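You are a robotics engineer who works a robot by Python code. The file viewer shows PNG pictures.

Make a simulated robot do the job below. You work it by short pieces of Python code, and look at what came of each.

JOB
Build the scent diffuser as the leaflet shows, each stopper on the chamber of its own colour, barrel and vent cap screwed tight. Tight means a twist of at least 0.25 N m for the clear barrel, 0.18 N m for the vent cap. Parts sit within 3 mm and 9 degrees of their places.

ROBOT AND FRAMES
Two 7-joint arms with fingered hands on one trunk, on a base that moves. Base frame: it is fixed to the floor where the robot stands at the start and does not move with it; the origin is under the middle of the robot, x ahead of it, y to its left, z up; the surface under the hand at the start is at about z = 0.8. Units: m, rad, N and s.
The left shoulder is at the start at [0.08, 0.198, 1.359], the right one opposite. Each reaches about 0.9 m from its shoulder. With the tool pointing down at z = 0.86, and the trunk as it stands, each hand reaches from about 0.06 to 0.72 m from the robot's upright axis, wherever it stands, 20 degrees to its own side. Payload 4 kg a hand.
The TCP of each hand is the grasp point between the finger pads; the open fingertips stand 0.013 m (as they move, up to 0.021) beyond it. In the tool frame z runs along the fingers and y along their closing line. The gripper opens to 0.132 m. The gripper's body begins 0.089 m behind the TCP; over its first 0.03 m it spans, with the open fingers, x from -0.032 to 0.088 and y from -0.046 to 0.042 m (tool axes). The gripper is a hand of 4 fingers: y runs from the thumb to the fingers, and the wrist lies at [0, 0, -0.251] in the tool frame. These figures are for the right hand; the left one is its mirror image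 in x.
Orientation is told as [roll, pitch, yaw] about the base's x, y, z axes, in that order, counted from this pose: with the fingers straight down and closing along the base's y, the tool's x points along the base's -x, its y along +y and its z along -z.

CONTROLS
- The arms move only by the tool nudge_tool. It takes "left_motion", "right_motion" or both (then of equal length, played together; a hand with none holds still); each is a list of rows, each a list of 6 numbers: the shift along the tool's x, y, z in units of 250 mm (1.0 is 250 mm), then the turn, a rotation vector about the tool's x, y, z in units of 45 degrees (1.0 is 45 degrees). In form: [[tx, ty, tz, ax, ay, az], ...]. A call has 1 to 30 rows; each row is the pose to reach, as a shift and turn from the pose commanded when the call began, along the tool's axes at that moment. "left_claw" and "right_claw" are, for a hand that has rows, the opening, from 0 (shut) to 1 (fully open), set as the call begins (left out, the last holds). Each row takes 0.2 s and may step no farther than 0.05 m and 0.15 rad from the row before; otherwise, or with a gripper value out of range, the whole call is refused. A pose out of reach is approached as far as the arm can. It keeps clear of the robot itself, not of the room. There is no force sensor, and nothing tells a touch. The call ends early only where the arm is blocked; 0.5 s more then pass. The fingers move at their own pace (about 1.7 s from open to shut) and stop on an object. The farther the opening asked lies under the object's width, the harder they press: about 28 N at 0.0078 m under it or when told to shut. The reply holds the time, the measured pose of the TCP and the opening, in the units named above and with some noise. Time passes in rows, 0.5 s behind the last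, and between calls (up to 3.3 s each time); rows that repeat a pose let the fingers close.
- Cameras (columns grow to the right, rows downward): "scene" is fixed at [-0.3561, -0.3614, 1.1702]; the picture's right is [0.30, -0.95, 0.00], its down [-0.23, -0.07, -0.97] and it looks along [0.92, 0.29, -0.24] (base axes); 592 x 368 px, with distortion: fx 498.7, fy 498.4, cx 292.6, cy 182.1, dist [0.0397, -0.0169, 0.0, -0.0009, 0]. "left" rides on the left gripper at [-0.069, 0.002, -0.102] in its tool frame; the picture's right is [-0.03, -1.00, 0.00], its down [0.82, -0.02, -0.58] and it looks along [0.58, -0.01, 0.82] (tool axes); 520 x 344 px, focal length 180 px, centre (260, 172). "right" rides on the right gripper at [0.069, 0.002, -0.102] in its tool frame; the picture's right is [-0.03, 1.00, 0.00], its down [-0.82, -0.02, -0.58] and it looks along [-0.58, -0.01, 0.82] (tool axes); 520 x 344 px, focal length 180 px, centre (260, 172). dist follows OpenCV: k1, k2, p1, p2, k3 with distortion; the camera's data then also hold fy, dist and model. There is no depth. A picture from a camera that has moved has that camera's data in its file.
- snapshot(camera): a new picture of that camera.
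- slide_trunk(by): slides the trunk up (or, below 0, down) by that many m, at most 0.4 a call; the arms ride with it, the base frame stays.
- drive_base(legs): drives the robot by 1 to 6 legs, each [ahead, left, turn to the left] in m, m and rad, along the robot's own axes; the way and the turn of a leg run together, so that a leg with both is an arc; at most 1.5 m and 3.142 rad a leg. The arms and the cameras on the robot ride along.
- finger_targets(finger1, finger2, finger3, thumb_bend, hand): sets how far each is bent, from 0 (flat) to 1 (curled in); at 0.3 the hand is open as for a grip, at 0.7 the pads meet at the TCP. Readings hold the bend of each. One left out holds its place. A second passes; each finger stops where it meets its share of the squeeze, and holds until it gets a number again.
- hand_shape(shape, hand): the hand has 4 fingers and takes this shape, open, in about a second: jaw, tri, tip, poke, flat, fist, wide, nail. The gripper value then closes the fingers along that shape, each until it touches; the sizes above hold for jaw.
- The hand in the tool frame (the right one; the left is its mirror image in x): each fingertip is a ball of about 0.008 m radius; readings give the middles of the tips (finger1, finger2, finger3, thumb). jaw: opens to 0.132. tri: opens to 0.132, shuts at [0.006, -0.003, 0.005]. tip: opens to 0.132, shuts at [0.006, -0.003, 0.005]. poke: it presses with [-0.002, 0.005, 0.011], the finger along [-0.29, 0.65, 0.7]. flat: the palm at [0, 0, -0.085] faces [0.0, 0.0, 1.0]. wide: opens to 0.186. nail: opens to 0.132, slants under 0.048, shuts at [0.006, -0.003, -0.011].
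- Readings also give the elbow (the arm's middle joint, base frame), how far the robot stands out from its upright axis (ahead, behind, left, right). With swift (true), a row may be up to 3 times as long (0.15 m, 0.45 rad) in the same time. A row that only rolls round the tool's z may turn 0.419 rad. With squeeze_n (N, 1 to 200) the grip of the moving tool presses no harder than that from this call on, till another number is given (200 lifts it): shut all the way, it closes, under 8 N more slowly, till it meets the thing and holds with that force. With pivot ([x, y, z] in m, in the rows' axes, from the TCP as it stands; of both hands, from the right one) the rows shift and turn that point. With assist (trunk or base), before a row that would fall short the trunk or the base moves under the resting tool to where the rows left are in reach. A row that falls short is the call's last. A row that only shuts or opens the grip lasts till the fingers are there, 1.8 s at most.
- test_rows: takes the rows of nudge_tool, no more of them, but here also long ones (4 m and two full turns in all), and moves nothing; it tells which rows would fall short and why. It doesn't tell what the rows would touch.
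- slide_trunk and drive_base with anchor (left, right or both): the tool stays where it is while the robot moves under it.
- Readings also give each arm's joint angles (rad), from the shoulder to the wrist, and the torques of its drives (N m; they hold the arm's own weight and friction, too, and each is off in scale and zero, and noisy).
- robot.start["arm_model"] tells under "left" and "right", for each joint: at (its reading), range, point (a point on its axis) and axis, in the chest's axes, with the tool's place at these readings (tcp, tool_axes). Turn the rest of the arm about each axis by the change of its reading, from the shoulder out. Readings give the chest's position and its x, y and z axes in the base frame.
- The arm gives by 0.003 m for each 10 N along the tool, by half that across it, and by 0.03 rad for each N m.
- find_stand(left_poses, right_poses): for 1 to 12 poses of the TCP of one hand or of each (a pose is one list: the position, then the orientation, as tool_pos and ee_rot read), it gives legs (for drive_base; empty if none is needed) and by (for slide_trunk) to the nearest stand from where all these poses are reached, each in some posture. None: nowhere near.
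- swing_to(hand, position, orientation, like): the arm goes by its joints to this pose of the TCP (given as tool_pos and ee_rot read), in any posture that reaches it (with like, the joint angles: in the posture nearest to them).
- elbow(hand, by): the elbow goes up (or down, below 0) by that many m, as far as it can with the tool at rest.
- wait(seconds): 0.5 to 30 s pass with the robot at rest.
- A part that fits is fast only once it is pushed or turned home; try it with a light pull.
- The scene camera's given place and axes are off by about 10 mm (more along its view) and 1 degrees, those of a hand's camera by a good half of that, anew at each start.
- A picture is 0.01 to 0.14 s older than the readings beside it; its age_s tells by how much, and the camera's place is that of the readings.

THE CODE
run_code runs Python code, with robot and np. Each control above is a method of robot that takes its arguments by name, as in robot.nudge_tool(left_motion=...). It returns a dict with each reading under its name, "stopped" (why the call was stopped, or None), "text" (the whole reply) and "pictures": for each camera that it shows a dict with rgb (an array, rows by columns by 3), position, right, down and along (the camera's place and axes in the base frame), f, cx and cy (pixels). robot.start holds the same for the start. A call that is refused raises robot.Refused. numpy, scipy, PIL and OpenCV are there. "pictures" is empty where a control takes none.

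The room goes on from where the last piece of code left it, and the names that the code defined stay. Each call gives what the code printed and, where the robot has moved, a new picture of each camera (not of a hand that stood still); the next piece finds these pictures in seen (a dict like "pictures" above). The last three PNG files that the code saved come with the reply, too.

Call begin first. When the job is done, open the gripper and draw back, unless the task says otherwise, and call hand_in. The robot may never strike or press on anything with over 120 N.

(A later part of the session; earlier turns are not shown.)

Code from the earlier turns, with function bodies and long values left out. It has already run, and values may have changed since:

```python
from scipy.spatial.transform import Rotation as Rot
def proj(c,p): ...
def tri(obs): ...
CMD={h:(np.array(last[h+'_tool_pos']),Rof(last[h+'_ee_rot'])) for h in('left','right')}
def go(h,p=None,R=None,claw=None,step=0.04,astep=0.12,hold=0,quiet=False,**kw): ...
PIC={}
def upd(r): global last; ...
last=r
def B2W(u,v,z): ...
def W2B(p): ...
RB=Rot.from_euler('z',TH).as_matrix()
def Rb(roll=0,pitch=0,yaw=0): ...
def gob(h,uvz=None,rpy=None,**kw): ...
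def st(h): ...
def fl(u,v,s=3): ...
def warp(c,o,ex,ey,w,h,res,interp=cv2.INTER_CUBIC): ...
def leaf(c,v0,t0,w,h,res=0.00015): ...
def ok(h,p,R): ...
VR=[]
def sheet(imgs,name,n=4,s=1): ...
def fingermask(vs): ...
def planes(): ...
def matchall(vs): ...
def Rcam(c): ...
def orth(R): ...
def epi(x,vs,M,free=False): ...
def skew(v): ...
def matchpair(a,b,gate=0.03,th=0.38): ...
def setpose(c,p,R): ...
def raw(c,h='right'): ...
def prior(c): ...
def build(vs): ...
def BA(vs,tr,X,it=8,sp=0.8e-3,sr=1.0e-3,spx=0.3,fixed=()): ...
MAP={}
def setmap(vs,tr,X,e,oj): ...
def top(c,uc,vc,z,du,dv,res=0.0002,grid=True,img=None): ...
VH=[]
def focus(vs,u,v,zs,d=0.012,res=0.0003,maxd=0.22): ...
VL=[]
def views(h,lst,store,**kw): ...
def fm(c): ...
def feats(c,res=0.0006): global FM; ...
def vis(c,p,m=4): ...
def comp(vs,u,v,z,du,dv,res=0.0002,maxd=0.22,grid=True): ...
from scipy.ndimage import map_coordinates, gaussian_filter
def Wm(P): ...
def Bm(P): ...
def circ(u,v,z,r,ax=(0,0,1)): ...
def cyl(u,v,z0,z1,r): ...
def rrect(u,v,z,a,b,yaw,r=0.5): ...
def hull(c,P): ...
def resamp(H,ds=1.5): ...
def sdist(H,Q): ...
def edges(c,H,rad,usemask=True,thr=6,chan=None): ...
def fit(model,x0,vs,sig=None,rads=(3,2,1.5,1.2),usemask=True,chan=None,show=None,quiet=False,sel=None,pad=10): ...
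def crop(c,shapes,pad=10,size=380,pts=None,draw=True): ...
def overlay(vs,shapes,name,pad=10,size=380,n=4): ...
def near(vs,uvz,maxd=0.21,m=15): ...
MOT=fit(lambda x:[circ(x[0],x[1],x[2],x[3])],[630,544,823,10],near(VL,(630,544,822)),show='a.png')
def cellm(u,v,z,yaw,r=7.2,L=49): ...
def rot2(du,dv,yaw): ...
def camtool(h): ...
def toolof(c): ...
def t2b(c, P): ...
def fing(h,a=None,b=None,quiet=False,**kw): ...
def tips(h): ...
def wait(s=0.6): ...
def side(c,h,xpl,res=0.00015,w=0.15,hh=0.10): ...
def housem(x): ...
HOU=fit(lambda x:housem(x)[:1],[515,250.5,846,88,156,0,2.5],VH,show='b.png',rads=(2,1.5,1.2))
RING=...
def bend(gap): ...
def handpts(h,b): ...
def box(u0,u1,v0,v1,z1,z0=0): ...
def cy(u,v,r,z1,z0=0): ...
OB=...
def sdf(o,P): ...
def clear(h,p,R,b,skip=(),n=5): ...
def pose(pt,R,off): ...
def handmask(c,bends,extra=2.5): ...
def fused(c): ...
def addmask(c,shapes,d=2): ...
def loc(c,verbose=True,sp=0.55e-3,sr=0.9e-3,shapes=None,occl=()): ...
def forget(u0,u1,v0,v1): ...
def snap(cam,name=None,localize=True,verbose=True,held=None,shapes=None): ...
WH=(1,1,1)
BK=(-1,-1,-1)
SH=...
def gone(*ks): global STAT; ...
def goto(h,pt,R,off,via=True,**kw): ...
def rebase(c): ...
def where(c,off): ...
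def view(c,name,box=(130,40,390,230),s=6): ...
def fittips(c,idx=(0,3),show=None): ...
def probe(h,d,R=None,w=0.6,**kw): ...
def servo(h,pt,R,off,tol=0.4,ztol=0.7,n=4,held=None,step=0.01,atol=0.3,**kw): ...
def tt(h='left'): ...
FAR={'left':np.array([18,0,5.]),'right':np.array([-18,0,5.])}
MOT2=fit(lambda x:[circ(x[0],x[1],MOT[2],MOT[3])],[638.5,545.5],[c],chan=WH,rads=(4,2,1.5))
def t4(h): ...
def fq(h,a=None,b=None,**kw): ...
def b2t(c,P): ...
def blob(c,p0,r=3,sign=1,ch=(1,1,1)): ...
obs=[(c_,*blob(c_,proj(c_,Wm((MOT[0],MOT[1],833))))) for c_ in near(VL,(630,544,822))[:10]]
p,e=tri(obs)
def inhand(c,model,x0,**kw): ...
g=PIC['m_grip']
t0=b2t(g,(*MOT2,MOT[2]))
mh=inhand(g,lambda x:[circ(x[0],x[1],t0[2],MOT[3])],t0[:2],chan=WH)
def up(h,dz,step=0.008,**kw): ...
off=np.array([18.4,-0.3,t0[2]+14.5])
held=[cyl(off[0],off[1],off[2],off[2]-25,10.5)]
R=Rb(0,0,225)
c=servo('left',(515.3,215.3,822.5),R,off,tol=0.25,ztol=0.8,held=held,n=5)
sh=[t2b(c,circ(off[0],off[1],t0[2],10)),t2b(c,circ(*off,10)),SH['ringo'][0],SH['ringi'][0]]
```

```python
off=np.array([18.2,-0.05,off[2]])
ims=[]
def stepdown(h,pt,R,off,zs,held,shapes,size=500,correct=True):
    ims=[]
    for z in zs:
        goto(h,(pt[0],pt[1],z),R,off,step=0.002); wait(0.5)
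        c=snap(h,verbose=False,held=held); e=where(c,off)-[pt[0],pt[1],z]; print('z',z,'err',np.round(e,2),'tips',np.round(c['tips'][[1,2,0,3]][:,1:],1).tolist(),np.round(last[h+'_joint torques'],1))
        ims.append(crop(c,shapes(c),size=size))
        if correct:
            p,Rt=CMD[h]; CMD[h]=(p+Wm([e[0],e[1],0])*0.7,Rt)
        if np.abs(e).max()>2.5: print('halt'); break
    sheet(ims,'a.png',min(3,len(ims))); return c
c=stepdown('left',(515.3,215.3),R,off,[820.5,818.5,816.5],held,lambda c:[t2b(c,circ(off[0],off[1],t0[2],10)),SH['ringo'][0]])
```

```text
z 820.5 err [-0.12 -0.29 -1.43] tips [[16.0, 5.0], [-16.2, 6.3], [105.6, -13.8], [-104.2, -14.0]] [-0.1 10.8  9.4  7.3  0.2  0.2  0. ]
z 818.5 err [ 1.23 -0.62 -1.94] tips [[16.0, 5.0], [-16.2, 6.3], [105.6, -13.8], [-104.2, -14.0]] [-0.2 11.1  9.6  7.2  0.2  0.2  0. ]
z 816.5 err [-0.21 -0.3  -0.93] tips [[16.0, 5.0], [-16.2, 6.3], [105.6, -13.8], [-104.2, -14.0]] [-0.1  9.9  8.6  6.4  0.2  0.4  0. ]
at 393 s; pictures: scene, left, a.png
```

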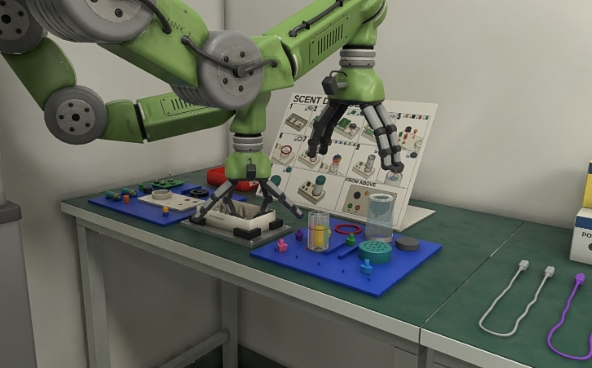

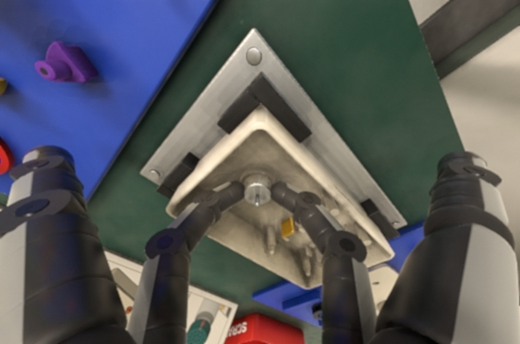

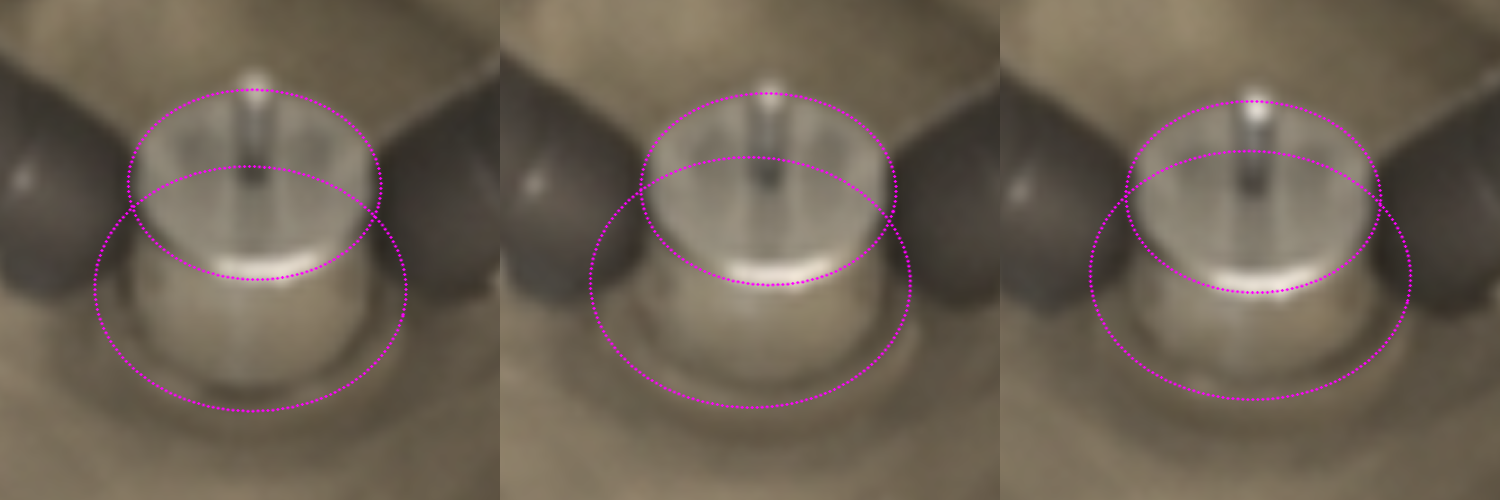

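```python
c=stepdown('left',(515.3,215.3),R,off,[815],held,lambda c:[t2b(c,circ(off[0],off[1],t0[2],10)),SH['ringo'][0]])
for a in (0.645,0.635,0.625): fq('left',None,a)
c1_=snap('left',held=held)
up('left',12,0.004); wait(); c2_=snap('left')
up('left',30); wait(); c3_=snap('left')
x=fit(lambda x:[circ(x[0],x[1],x[2],10.1)],[515.3,215.3,829.5],[c1_,c2_,c3_])
sheet([crop(k,[circ(515.3,215.3,829.5,10),circ(515.3,215.3,840.5,1.5),SH['ringo'][0]],size=550) for k in(c1_,c2_,c3_)],'b.png',3)
```

```text
z 815 err [-2.87 -2.51  1.27] tips [[15.9, 5.6], [-16.7, 6.8], [105.6, -13.8], [-103.5, -12.7]] [-0.2  8.   7.7  6.   0.4  0.6  0. ]
halt
    [0.0, 0.65, 0.64, 0.18] [[-18.6, 105.6, -13.8], [17.8, 17.2, 6.1], [18.0, -18.8, 4.8], [-18.2, -103.9, -14.2]] gaps near 193.5 far 20.0
    [0.0, 0.63, 0.63, 0.17] [[-18.6, 105.6, -13.8], [18.6, 18.7, 6.3], [18.6, -18.7, 5.5], [-17.6, -98.9, -9.1]] gaps near 188.6 far 21.4
    [0.0, 0.62, 0.62, 0.12] [[-18.6, 105.6, -13.8], [18.6, 21.7, 5.5], [17.4, -21.1, 5.0], [-17.7, -105.4, -14.9]] gaps near 195.0 far 26.8
loc left pts 6 / 9 edges 89 / 97 shift [-0.  -0.2  0.2] [ 0.3  0.1 -0.4]
loc left pts 8 / 13 edges 145 / 199 shift [ 0.6  0.4 -0.9] [ 0.4 -0.1 -0.3]
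loc left pts 7 / 16 edges 139 / 200 shift [0.6 0.8 0. ] [-0.5 -0.  -0.6]
fit [515.35 216.49 828.58] n 125 med 0.33
at 402 s; pictures: scene, left, a.png, b.png
```

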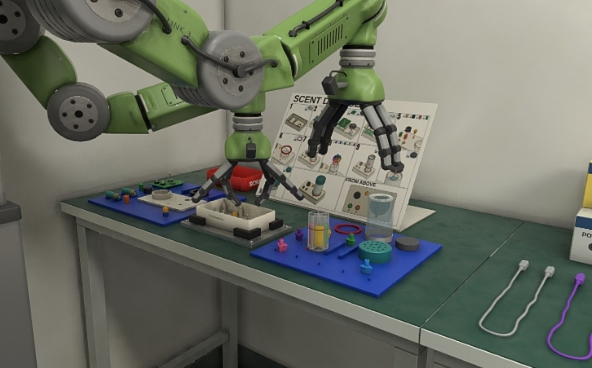

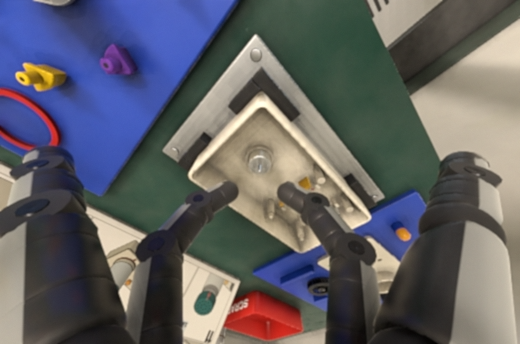

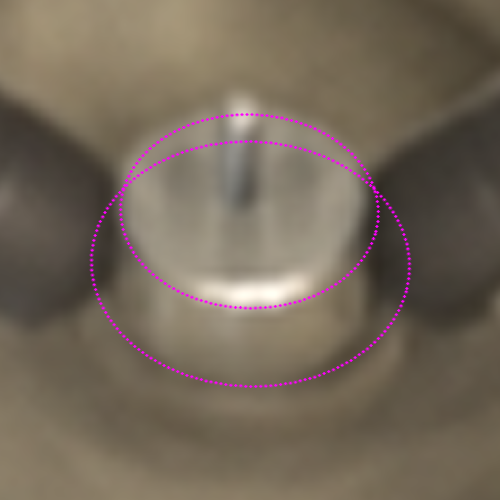

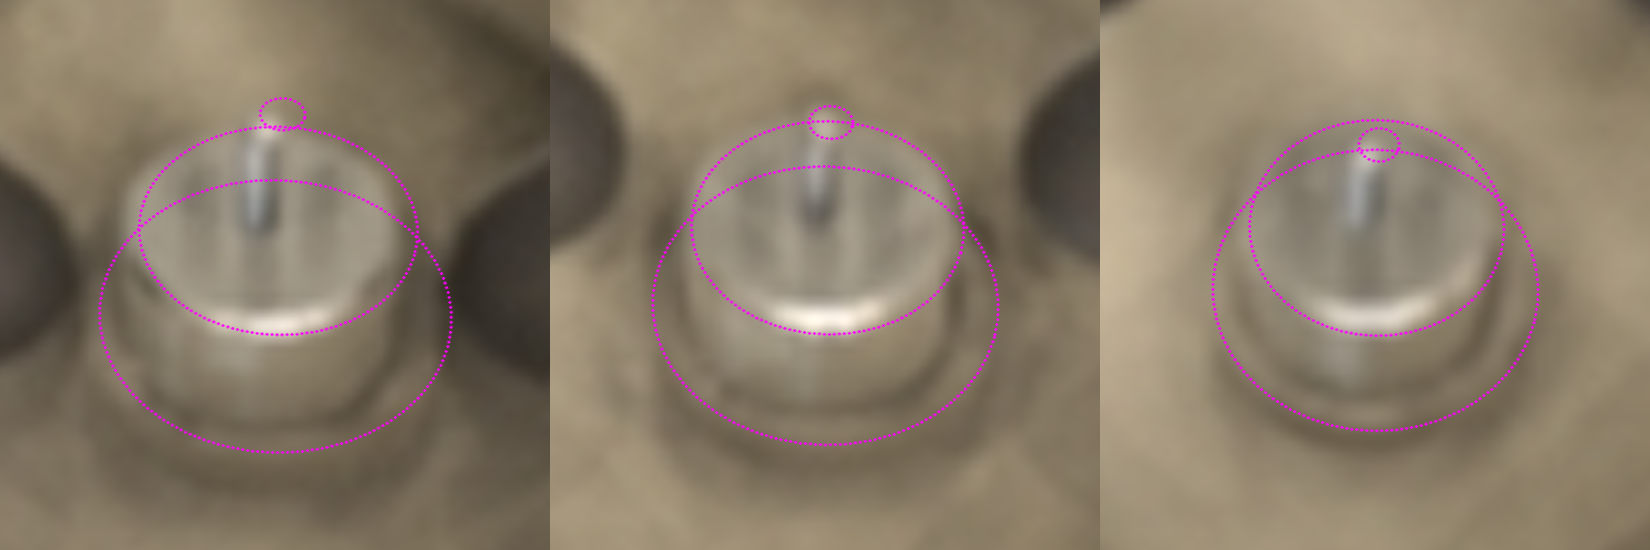

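```python
vs=[c for c in VH+VR[:11] if c.get('hand')=='right']
zs=np.arange(0.80,0.84,0.0005)
print(focus(vs,0.5685,0.158,zs,0.012,maxd=0.3),focus(vs,0.565,0.205,zs,0.012,maxd=0.3),focus(vs,0.463,0.158,zs,0.012,maxd=0.3),focus(vs,0.575,0.151,zs,0.008,maxd=0.3))
sheet([comp(vs,0.515,0.251,z,0.14,0.22,0.00022,0.3) for z in (0.812,0.826)],'a.png',1)
```

```text
(np.float64(0.8164999999999982), np.float64(0.48), 14) (np.float64(0.8394999999999957), np.float64(0.35), 19) (np.float64(0.8179999999999981), np.float64(0.58), 11) (np.float64(0.809499999999999), np.float64(0.7), 11)
at 402 s; pictures: a.png
```

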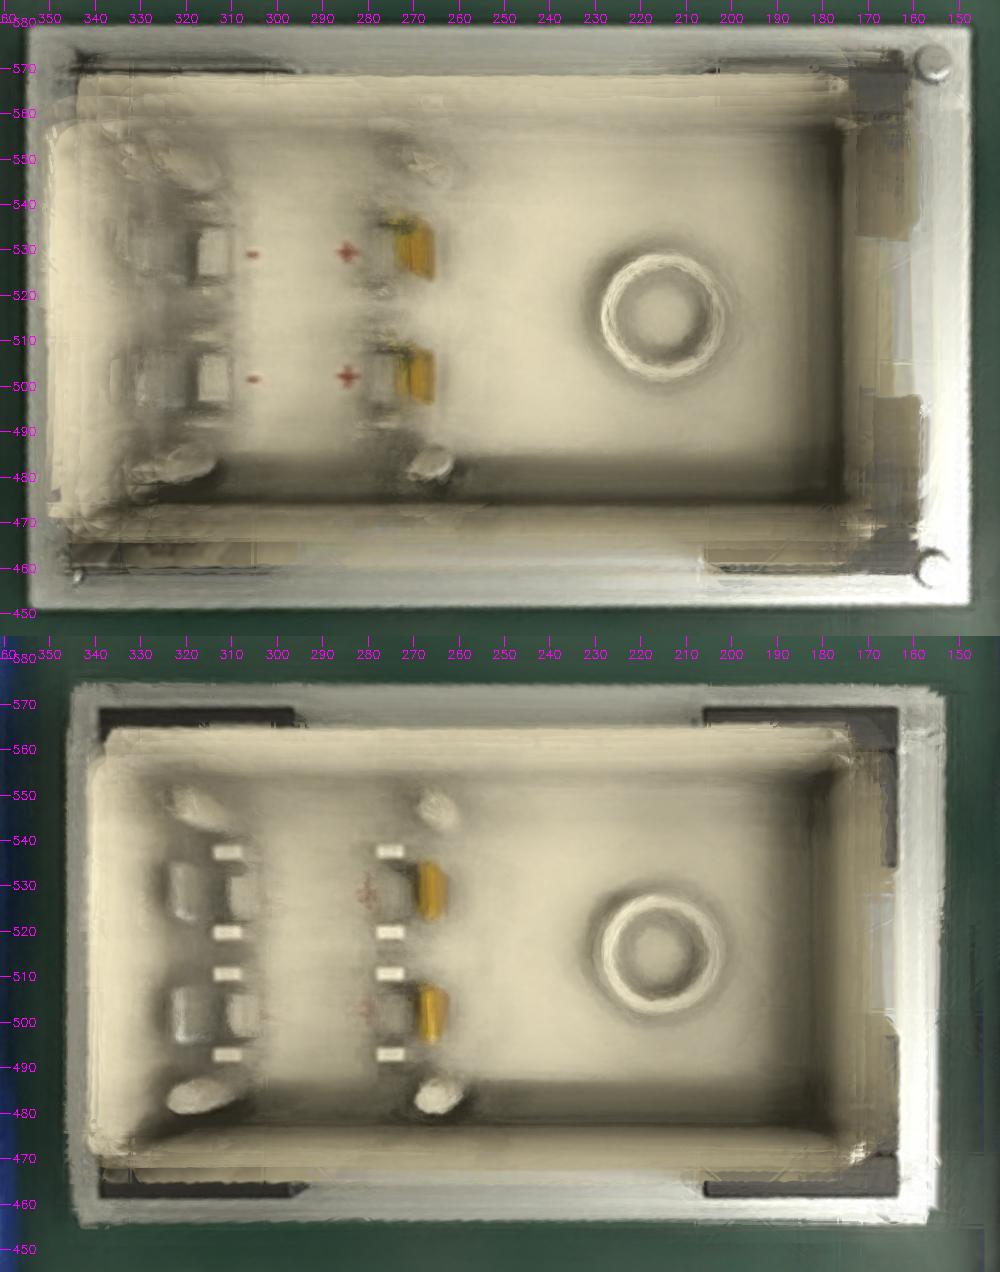

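```python
def boxp(u0,u1,v0,v1,z0,z1): return np.array([[u,v,z] for u in(u0,u1) for v in(v0,v1) for z in(z0,z1)],float)
def blocks(x):
    uc,vc,a,b,l1,l2,z0,z1=x[:8]; out=[]
    for su in(-1,1):
        for sv in(-1,1):
            out.append(boxp(uc+su*a,uc+su*(a-9.5),vc+sv*b,vc+sv*(b-l1),z0,z1)); out.append(boxp(uc+su*a,uc+su*(a-l2),vc+sv*b,vc+sv*(b-9.5),z0,z1))
    return out
HBOX=np.vstack([rrect(HOU[0],HOU[1],z,88,156,0,5) for z in(812,846)])
x0=[515.3,251.3,54,88,43,35,812,826,64,104,806]
def fixm(x): return blocks(x)+[boxp(x[0]-x[8],x[0]+x[8],x[1]-x[9],x[1]+x[9],x[6]-0.01,x[6])]
B0=blocks(x0)
def selfix(c,k,q):
    g=sdist(hull(c,HBOX),q)>1.2
    if k<8: g&=sdist(hull(c,B0[k^1]),q)>-0.7
    else:
        for Bk in B0: g&=sdist(hull(c,Bk),q)>1.2
    return g
FIX=fit(fixm,x0,VH+VR[:4],chan=[BK]*8+[WH],sel=selfix,rads=(2,1.5,1.2),show='a.png')
B0=blocks(FIX)
for k,Bk in enumerate(B0): SH['blk%d'%k]=(Bk,BK,[(HBOX,1.2),(B0[k^1],-0.7)])
SH['plate']=(fixm(FIX)[8],WH,[(HBOX,1.2)]+[(Bk,1.2) for Bk in B0])
SH['rim']=(rrect(*HOU[:6],5),WH); SH.pop('ringo');SH.pop('ringi')
def loc(c,verbose=True,sp=0.55e-3,sr=0.9e-3,shapes=None,occl=()):
    p0,Rp=fused(c); setpose(c,p0,Rp); shapes=list(SH.values()) if shapes is None else shapes
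    fm0=fm(c)
    if len(occl): c['fm']=addmask(c,occl)
    c['F']=feats(c); XX=[];UV=[]
    for pi in range(2):
        a=c['F'][pi]
        if a is None: continue
        D=np.sqrt(np.maximum(2-2*a[2]@MAP[pi][1].T,0)); pr=proj(c,MAP['X'])[MAP[pi][2]]
        G=np.linalg.norm(a[1][:,None]-pr[None],axis=2); D=np.where((G<4)&MAP['ok'][MAP[pi][2]][None],D,9)
        jj=D.argmin(1); g=D.min(1)<0.4
        XX+=list(MAP['X'][MAP[pi][2][jj[g]]]);UV+=list(a[1][g])
    XX=np.array(XX).reshape(-1,3);UV=np.array(UV).reshape(-1,2); x=np.zeros(6)
    front=lambda P:((Wm(P)-p0)@Rp[:,2]).min()>0.012
    sh=[s for s in shapes if front(s[0]) and np.linalg.norm(Wm(s[0]).mean(0)-p0)<0.27 and all(front(o[0]) for o in (s[2] if len(s)>2 else []))]
    def setx(x): setpose(c,p0+x[:3]*1e-3,Rp@Rot.from_rotvec(x[3:]*1e-3).as_matrix())
    def res(x,E):
        setx(x); return (proj(c,XX)-UV),np.concatenate([sdist(hull(c,s[0]),q) for s,q in zip(sh,E) if len(q)]+[np.zeros(0)])
    def ed(s,rad):
        q=edges(c,hull(c,s[0]),rad,chan=s[1],thr=12)
        for o,m in (s[2] if len(s)>2 else []):
            if len(q): q=q[sdist(hull(c,o),q)>m]
        return q
    for sc,rad in ((1.5,2.5),(0.8,2),(0.4,1.5),(0.3,1.2),(0.3,1.2)):
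        setx(x); E=[ed(s,rad) for s in sh]
        r,re=res(x,E); w=1/np.sqrt(1+(r**2).sum(1)/sc**2)/max(sc,0.4)*((r**2).sum(1)<(5*sc)**2); we=1/np.sqrt(1+re**2/sc**2)/max(sc,0.8)
        def f(x):
            r,re=res(x,E); return np.r_[(r*w[:,None]).ravel(),re*we,x[:3]*1e-3/sp,x[3:]*1e-3/sr]
        f0=f(x); J=np.stack([(f(x+0.05*np.eye(6)[k])-f0)/0.05 for k in range(6)],1); x=x-np.linalg.lstsq(J,f0,rcond=None)[0]
    r,re=res(x,E); r=np.linalg.norm(r,axis=1); c['fm']=fm0
    if verbose: print('loc',c['hand'],'pts',int((r<0.6).sum()),'/',len(r),'edges',int((np.abs(re)<0.5).sum()),'/',len(re),'shift',np.round(RB.T@x[:3],1),np.round(x[3:],1))
    return c
for k in(c1_,c2_,c3_): loc(k)
x=fit(lambda x:[circ(x[0],x[1],x[2],10.1)],[515.3,215.3,829.5],[c1_,c2_,c3_])
sheet([crop(k,[circ(515.3,215.3,829.5,10),circ(515.3,215.3,840.5,1.5),circ(*RING[:4])],size=550) for k in(c1_,c2_,c3_)],'b.png',3)
```

```text
fit [515.35 251.36  54.1   88.07  42.69  35.83 810.1  826.06  64.46 104.51 806.  ] n 6105 med 0.21
loc left pts 2 / 9 edges 590 / 660 shift [ 1.1 -0.1 -0.8] [-0.4 -0.5 -0.3]
loc left pts 6 / 13 edges 510 / 588 shift [ 0.5  0.2 -1. ] [ 0.2 -0.6  0.6]
loc left pts 8 / 16 edges 408 / 498 shift [0.5 0.2 0.1] [-0.6  0.  -0.1]
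fit [515.3  216.01 828.8 ] n 124 med 0.25
at 402 s; pictures: a.png, b.png
```

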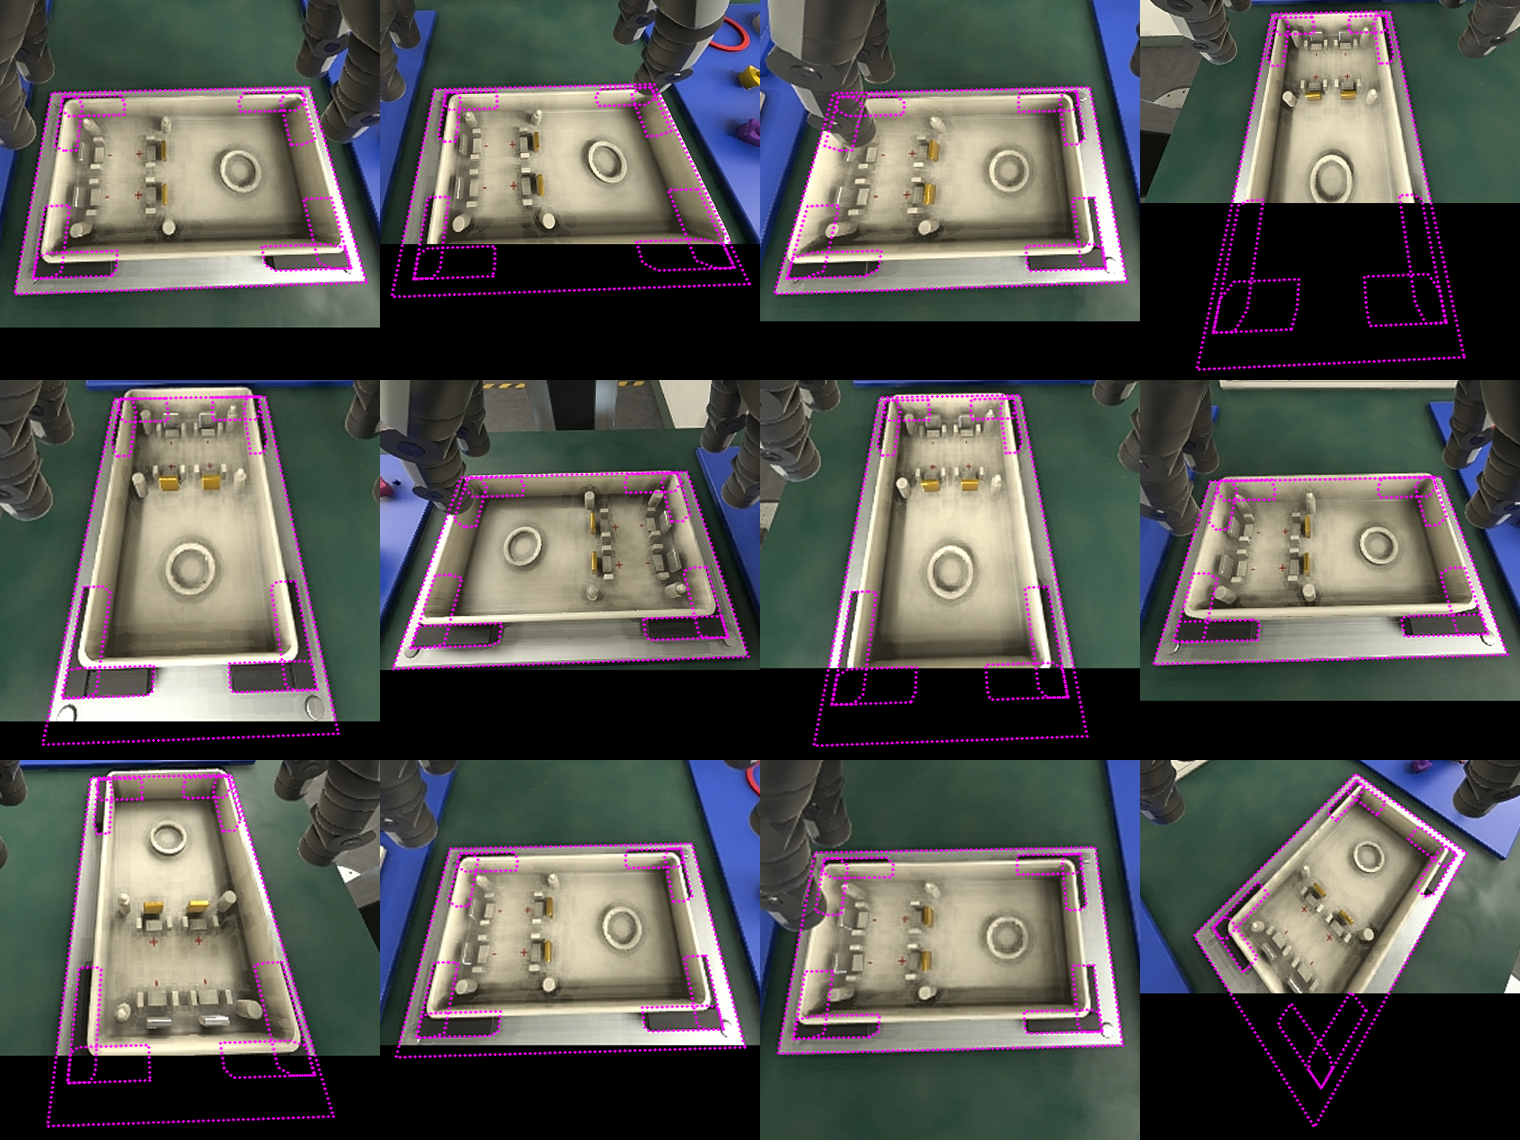

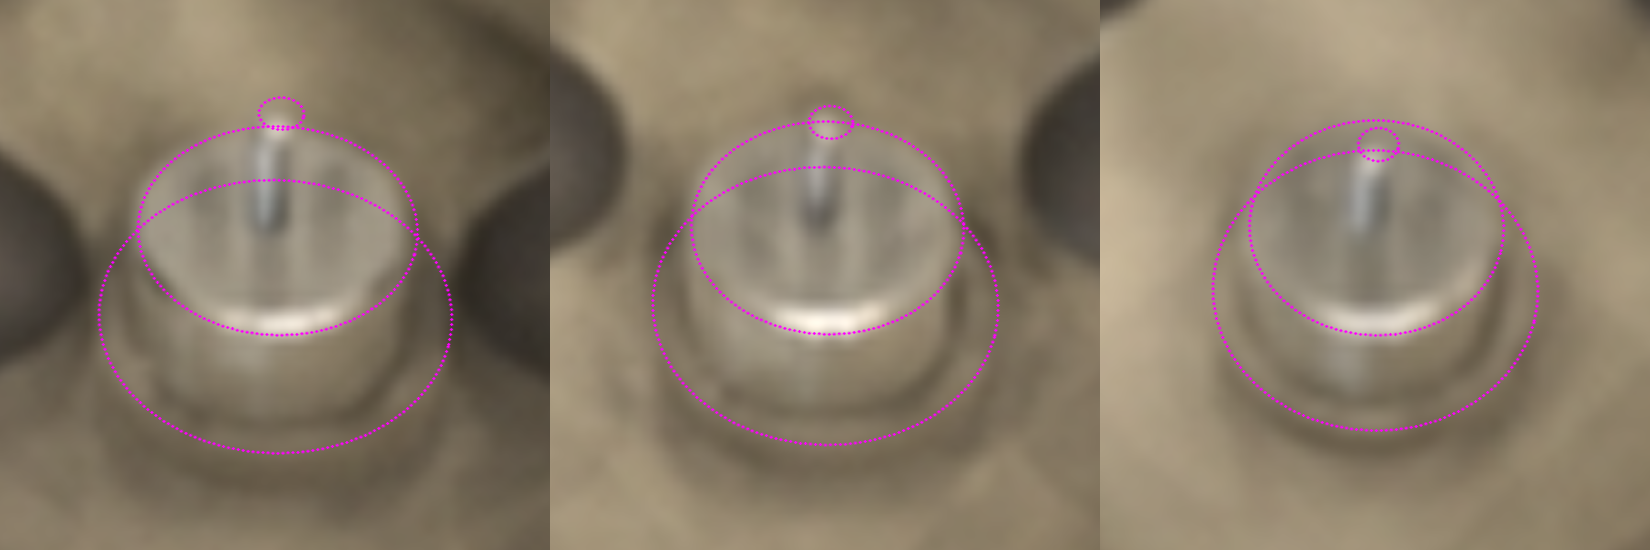

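```python
AM=robot.start['arm_model']
def fk(h,q):
    m=AM[h]; T=np.eye(4); ax=[];pt=[]
    for i in range(7):
        a=np.array(m['axis'][i]);a/=np.linalg.norm(a); p=np.array(m['point'][i]); ax.append(T[:3,:3]@a); pt.append(T[:3,:3]@p+T[:3,3])
        Ri=Rot.from_rotvec(a*(q[i]-m['at'][i])).as_matrix(); E=np.eye(4);E[:3,:3]=Ri;E[:3,3]=p-Ri@p; T=T@E
    p=T[:3,:3]@np.array(m['tcp'])+T[:3,3]; R=T[:3,:3]@np.array(m['tool_axes']).T
    return p,R,np.array([np.r_[np.cross(a,p-o),a] for a,o in zip(ax,pt)]).T
def torq(h,n=1):
    T=[np.array(last[h+'_joint torques'])]
    for _ in range(n-1): wait(0.5); T.append(np.array(last[h+'_joint torques']))
    return np.mean(T,0)
def force(h,tau0,off=(0,0,0),n=1):
    p,R,J=fk(h,last[h+'_joint angles']); r=R@np.array(off)*1e-3; Jv=J[:3]+np.cross(J[3:].T,r).T
    C=np.array(last['chest axes']).T; w=1/np.array([0.4,0.6,0.5,0.3,0.1,0.1,0.1])
    F=np.linalg.lstsq(np.vstack([Jv.T*w[:,None],np.eye(3)*0.05]),np.r_[-(torq(h,n)-tau0)*w,0,0,0],rcond=None)[0]
    return RB.T@C@F   # force on the hand, bench axes
def press(h,dzs,off,held=None,fmax=25,pics=None,d=(0,0,-1)):
    tau0=torq(h,2); p0,R=CMD[h]; ims=[]; 
    for dz in dzs:
        r=go(h,p0+Wm(np.array(d)*dz),R,step=0.002,quiet=True); wait(0.5)
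        c=snap(h,verbose=False,held=held); F=force(h,tau0,off); 
        print('dz',dz,'pt',np.round(where(c,off),1),'defl',np.round(Bm(toolof(c)[0]-CMD[h][0]),1),'F',np.round(F,0),'tips',np.round(c['tips'][:,1:],0).tolist())
        if pics: ims.append(crop(c,pics(c),size=450))
        if np.linalg.norm(F)>fmax or r.get('stopped'): break
    if pics: sheet(ims,'a.png',min(4,len(ims)))
    return c
off=FAR['left']; R=Rb(0,0,225); OB['motor']=cy(515.3,215.3,10,829)
fq('left',None,0.66); fq('left',None,0.67)
c=servo('left',(515.3,215.5,841),R,off)
fq('left',None,0.68); fq('left',None,0.69)
c=press('left',[2,4,6,8,10],off,fmax=16,pics=lambda c:[circ(515.3,215.3,829,10),circ(515.3,215.3,840,1.5),circ(*RING[:4])])
```

```text
[0.0, 0.66, 0.66, 0.16] [[-18.6, 105.6, -13.8], [17.6, 14.8, 6.3], [18.2, -14.8, 5.3], [-18.0, -102.6, -13.2]] gaps near 192.2 far 13.6
    [0.0, 0.67, 0.67, 0.26] [[-18.6, 105.6, -13.8], [17.5, 12.8, 6.0], [18.6, -12.8, 4.4], [-17.9, -101.1, -10.7]] gaps near 190.7 far 9.7
  servo err [ 2.08  1.48 -2.09] [-0.17  0.13 -0.06]
  servo err [0.64 0.37 0.1 ] [-0.15  0.19 -0.01]
  servo err [-0.92  0.55 -0.13] [ 0.19 -0.3  -0.09]
  servo err [ 0.54 -0.82  0.41] [ 0.16 -0.25 -0.05]
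    [0.0, 0.68, 0.68, 0.27] [[-18.6, 105.6, -13.8], [18.3, 11.1, 5.1], [17.5, -11.0, 5.1], [-17.9, -101.1, -10.7]] gaps near 190.7 far 6.1
    [0.0, 0.69, 0.69, 0.27] [[-18.6, 105.6, -13.8], [18.1, 9.0, 6.4], [18.2, -9.5, 5.7], [-17.9, -101.1, -10.7]] gaps near 190.7 far 2.5
dz 2 pt [515.6 215.  840. ] defl [-0.3  0.3  0.5] F [ 0. -0. -0.] tips [[106.0, -14.0], [9.0, 6.0], [-10.0, 6.0], [-101.0, -11.0]]
dz 4 pt [515.  215.3 838.4] defl [-0.8  0.6  1.1] F [ 1. -1. -0.] tips [[106.0, -14.0], [10.0, 5.0], [-10.0, 5.0], [-101.0, -11.0]]
dz 6 pt [515.3 215.4 837.9] defl [-0.6  0.7  2.5] F [-0. -1.  5.] tips [[106.0, -14.0], [10.0, 4.0], [-10.0, 3.0], [-101.0, -11.0]]
dz 8 pt [515.9 214.9 837.9] defl [0.1 0.2 4.5] F [-1. -1.  8.] tips [[106.0, -14.0], [9.0, 5.0], [-10.0, 3.0], [-101.0, -11.0]]
dz 10 pt [516.  214.6 837.4] defl [ 0.2 -0.1  6. ] F [-0.  1. 12.] tips [[106.0, -14.0], [10.0, 3.0], [-10.0, 3.0], [-101.0, -11.0]]
at 418 s; pictures: scene, left, a.png
```

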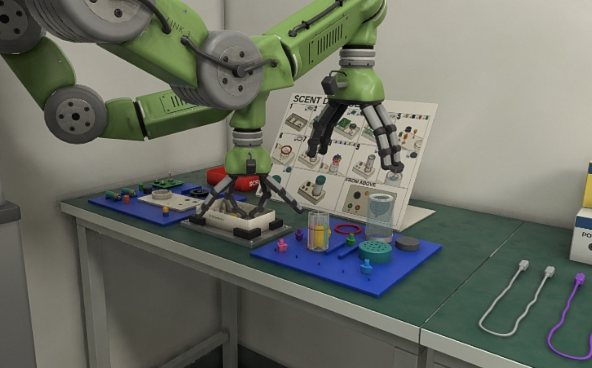

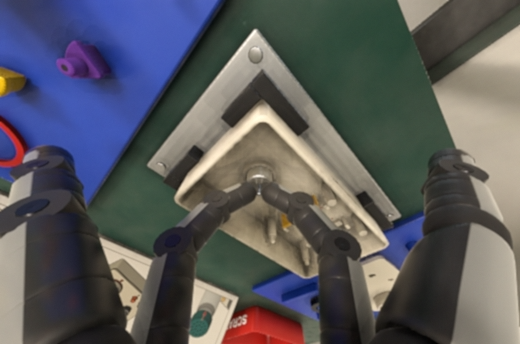

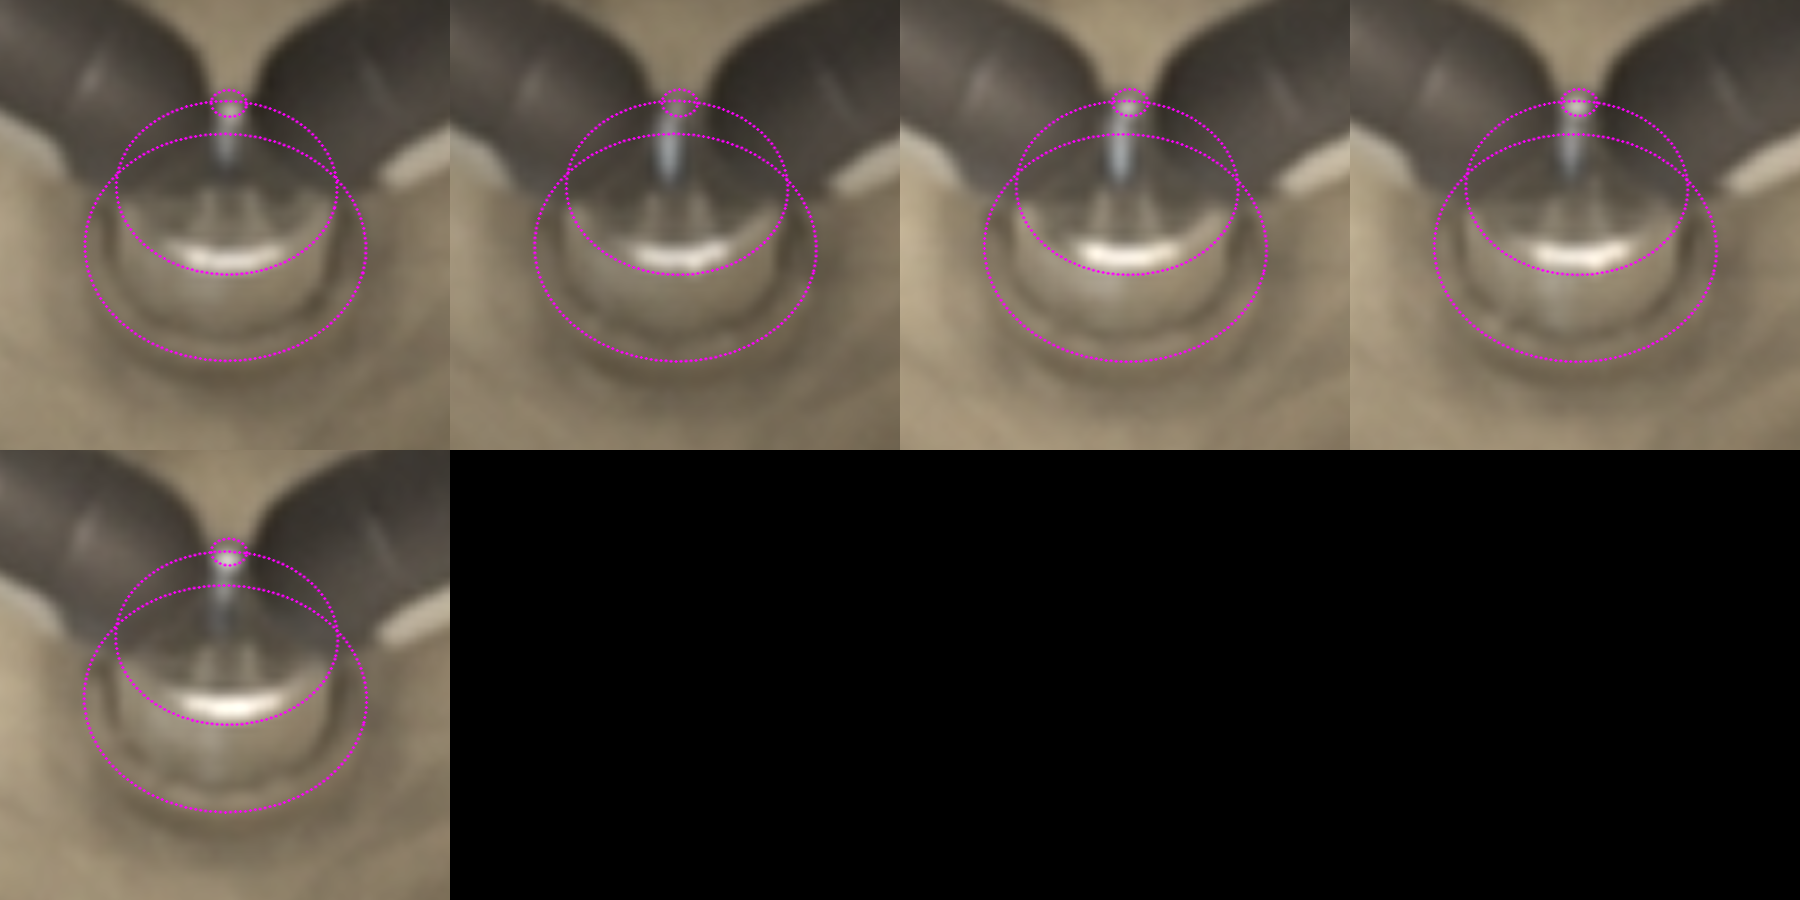

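```python
c=press('left',[2,4],off,fmax=10)
up('left',-0.0); up('left',10.5,0.002); wait(); c=snap('left'); print(where(c,off)); t4('left')
fq('left',None,0.71)
c=press('left',[2,4],off,fmax=5,d=(0,0,1),pics=lambda c:[circ(515.3,215.3,829,10),circ(515.3,215.3,840,1.5),circ(*RING[:4])])
```

```text
dz 2 pt [516.3 214.3 837.3] defl [ 0.5 -0.4  7.8] F [-1.  1.  5.] tips [[106.0, -14.0], [8.0, 4.0], [-11.0, 4.0], [-101.0, -11.0]]
dz 4 pt [516.9 213.8 836.7] defl [ 1.  -0.9  9.2] F [-3.  0.  9.] tips [[106.0, -14.0], [8.0, 4.0], [-11.0, 4.0], [-101.0, -11.0]]
loc left pts 2 / 11 edges 454 / 555 shift [ 0.5  0.3 -1. ] [-0.7 -0.2 -0. ]
[516.8442 214.7918 837.8868]
    [0.0, 0.67, 0.69, 0.27] [[-18.6, 105.6, -13.8], [18.2, 12.2, 6.6], [18.1, -10.4, 4.9], [-17.9, -101.1, -10.7]] gaps near 190.7 far 6.7
    [0.0, 0.71, 0.69, 0.27] [[-18.6, 105.6, -13.8], [18.0, 6.1, 4.1], [17.7, -8.6, 4.3], [-17.9, -101.1, -10.7]] gaps near 190.7 far -1.3
dz 2 pt [516.9 214.9 839.3] defl [ 1.1  0.3 -0.5] F [ 0. -0. -3.] tips [[106.0, -14.0], [8.0, 4.0], [-9.0, 4.0], [-101.0, -11.0]]
dz 4 pt [515.7 215.8 841.2] defl [-0.1  1.1 -0.5] F [ 1. -1. -3.] tips [[106.0, -14.0], [8.0, 4.0], [-8.0, 5.0], [-101.0, -11.0]]
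at 427 s; pictures: scene, left, a.png
```

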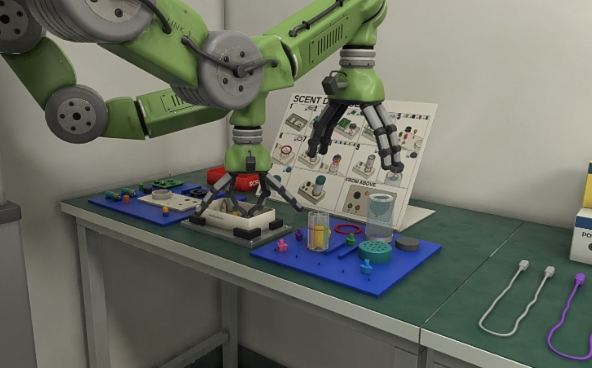

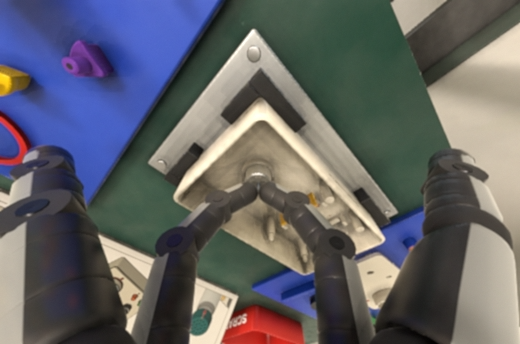

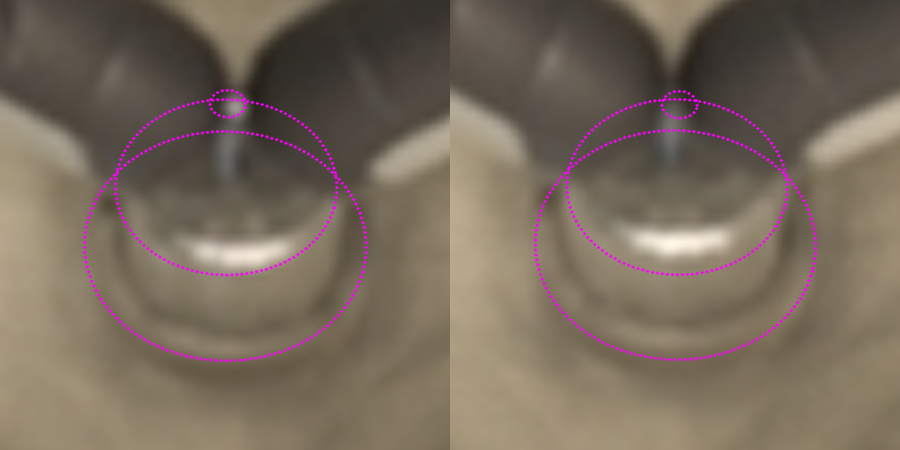

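```python
up('left',-3.5,0.002); wait()
for a in (0.69,0.68,0.66,0.64): fing('left',None,a,quiet=True)
up('left',15,0.005); up('left',40); wait(); c=snap('left')
SH0=dict(SH); rim=SH.pop('rim'); loc(c); SH['rim']=rim
x=fit(lambda x:[rrect(x[0],x[1],x[2],*HOU[3:5],x[3],5)],[*HOU[:3],0],[c],chan=WH)
x=fit(lambda x:[circ(x[0],x[1],829,10.1)],[515.3,215.3],[c],show='a.png')
forget(500,530,200,230)
```

```text
loc left pts 12 / 24 edges 337 / 516 shift [ 0.2  0.4 -0.9] [-1.  -0.5  0.3]
loc left pts 14 / 24 edges 239 / 360 shift [ 0.3  0.4 -0.5] [-0.7 -0.4  0.4]
fit [514.8  248.34 848.19  -0.05] n 200 med 0.11
fit [516.24 215.64] n 36 med 0.24
at 436 s; pictures: scene, left, a.png
```

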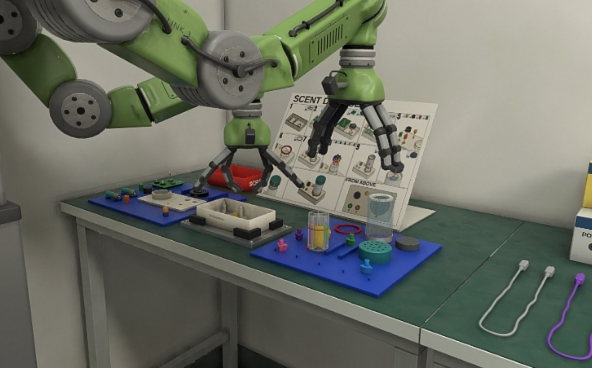

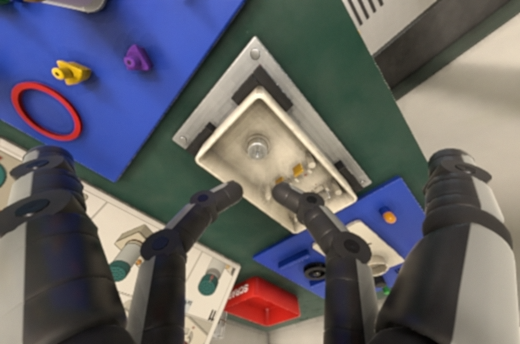

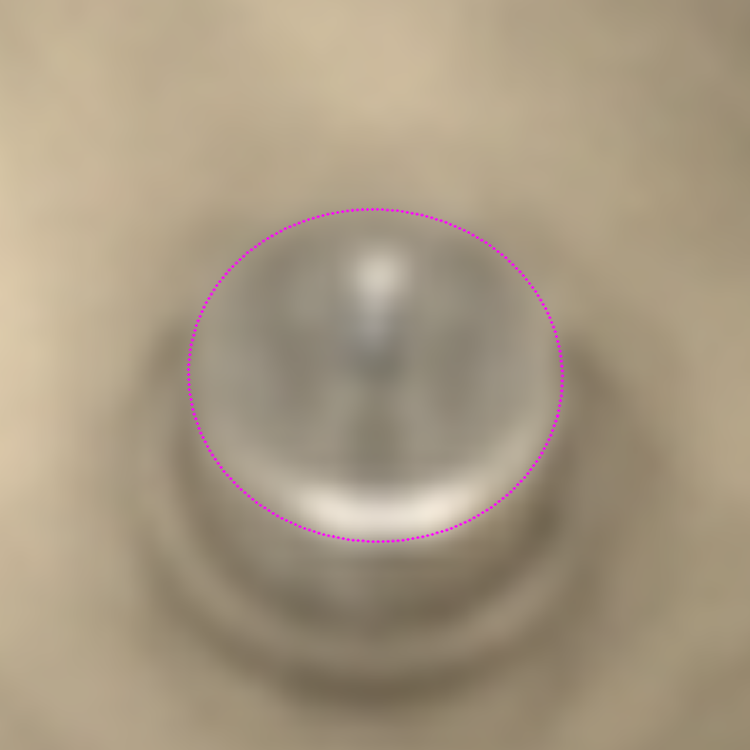

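```python
goto('left',(530,350,910),Rb(0,0,225),FAR['left']); goto('left',(540,530,920),Rb(0,0,135),FAR['left'])
def survey(lst=None):
    V=[]; lst=lst or [((0.55,0.25,0.90),(0,10,0)),((0.53,0.29,0.90),(0,0,90)),((0.50,0.26,0.90),(0,0,170))]
    gob('right',(0.53,0.15,0.97),(0,0,0),quiet=True)
    rim=SH.pop('rim',None); views('right',lst,V,verbose=False)
    if rim is not None: SH['rim']=rim
    return V
def parkR():
    gob('right',(0.52,0.15,0.97),(0,0,80),quiet=True); gob('right',(0.52,-0.03,1.0),(0,0,0),quiet=True)
V1=survey(); parkR()
H1=fit(lambda x:[rrect(x[0],x[1],x[2],*HOU[3:5],x[3],5)],[*HOU[:3],0],V1,chan=WH); print(HOU)
x=fit(lambda x:[circ(x[0],x[1],x[2],10)],[515.3,215.3,829],V1,show='a.png',pad=15)
obs=[(c_,*blob(c_,proj(c_,Wm((515.3,215.3,840))),2)) for c_ in V1]; p,e=tri(obs); print('shaft tip',Bm(p),np.round(e,1).tolist())
sheet([comp(V1,0.515,0.293,z,0.075,0.075,0.0001) for z in (0.826,0.831)],'b.png',2)
```

```text
right uvz [0.5002 0.2607 0.8996] rpy [  0.2   0.1 169.8] w 0.1308 err mm [ 0.2  0.7 -0.4] deg [-0.2 -0.  -0.2] q [-0.61 -0.18  0.94  1.04  2.32  2.26 -1.61]
fit [515.56 251.3  845.86   0.07] n 927 med 0.24
[515.2511 251.2477 845.9015  87.5614 155.5176   0.0474   2.5   ]
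fit [515.86 215.54 828.46] n 123 med 0.23
shaft tip [515.5193 214.2771 837.9634] [[-0.2, -0.2], [-0.6, -0.6], [-0.5, 0.4]]
at 458 s; pictures: scene, left, a.png, b.png
```

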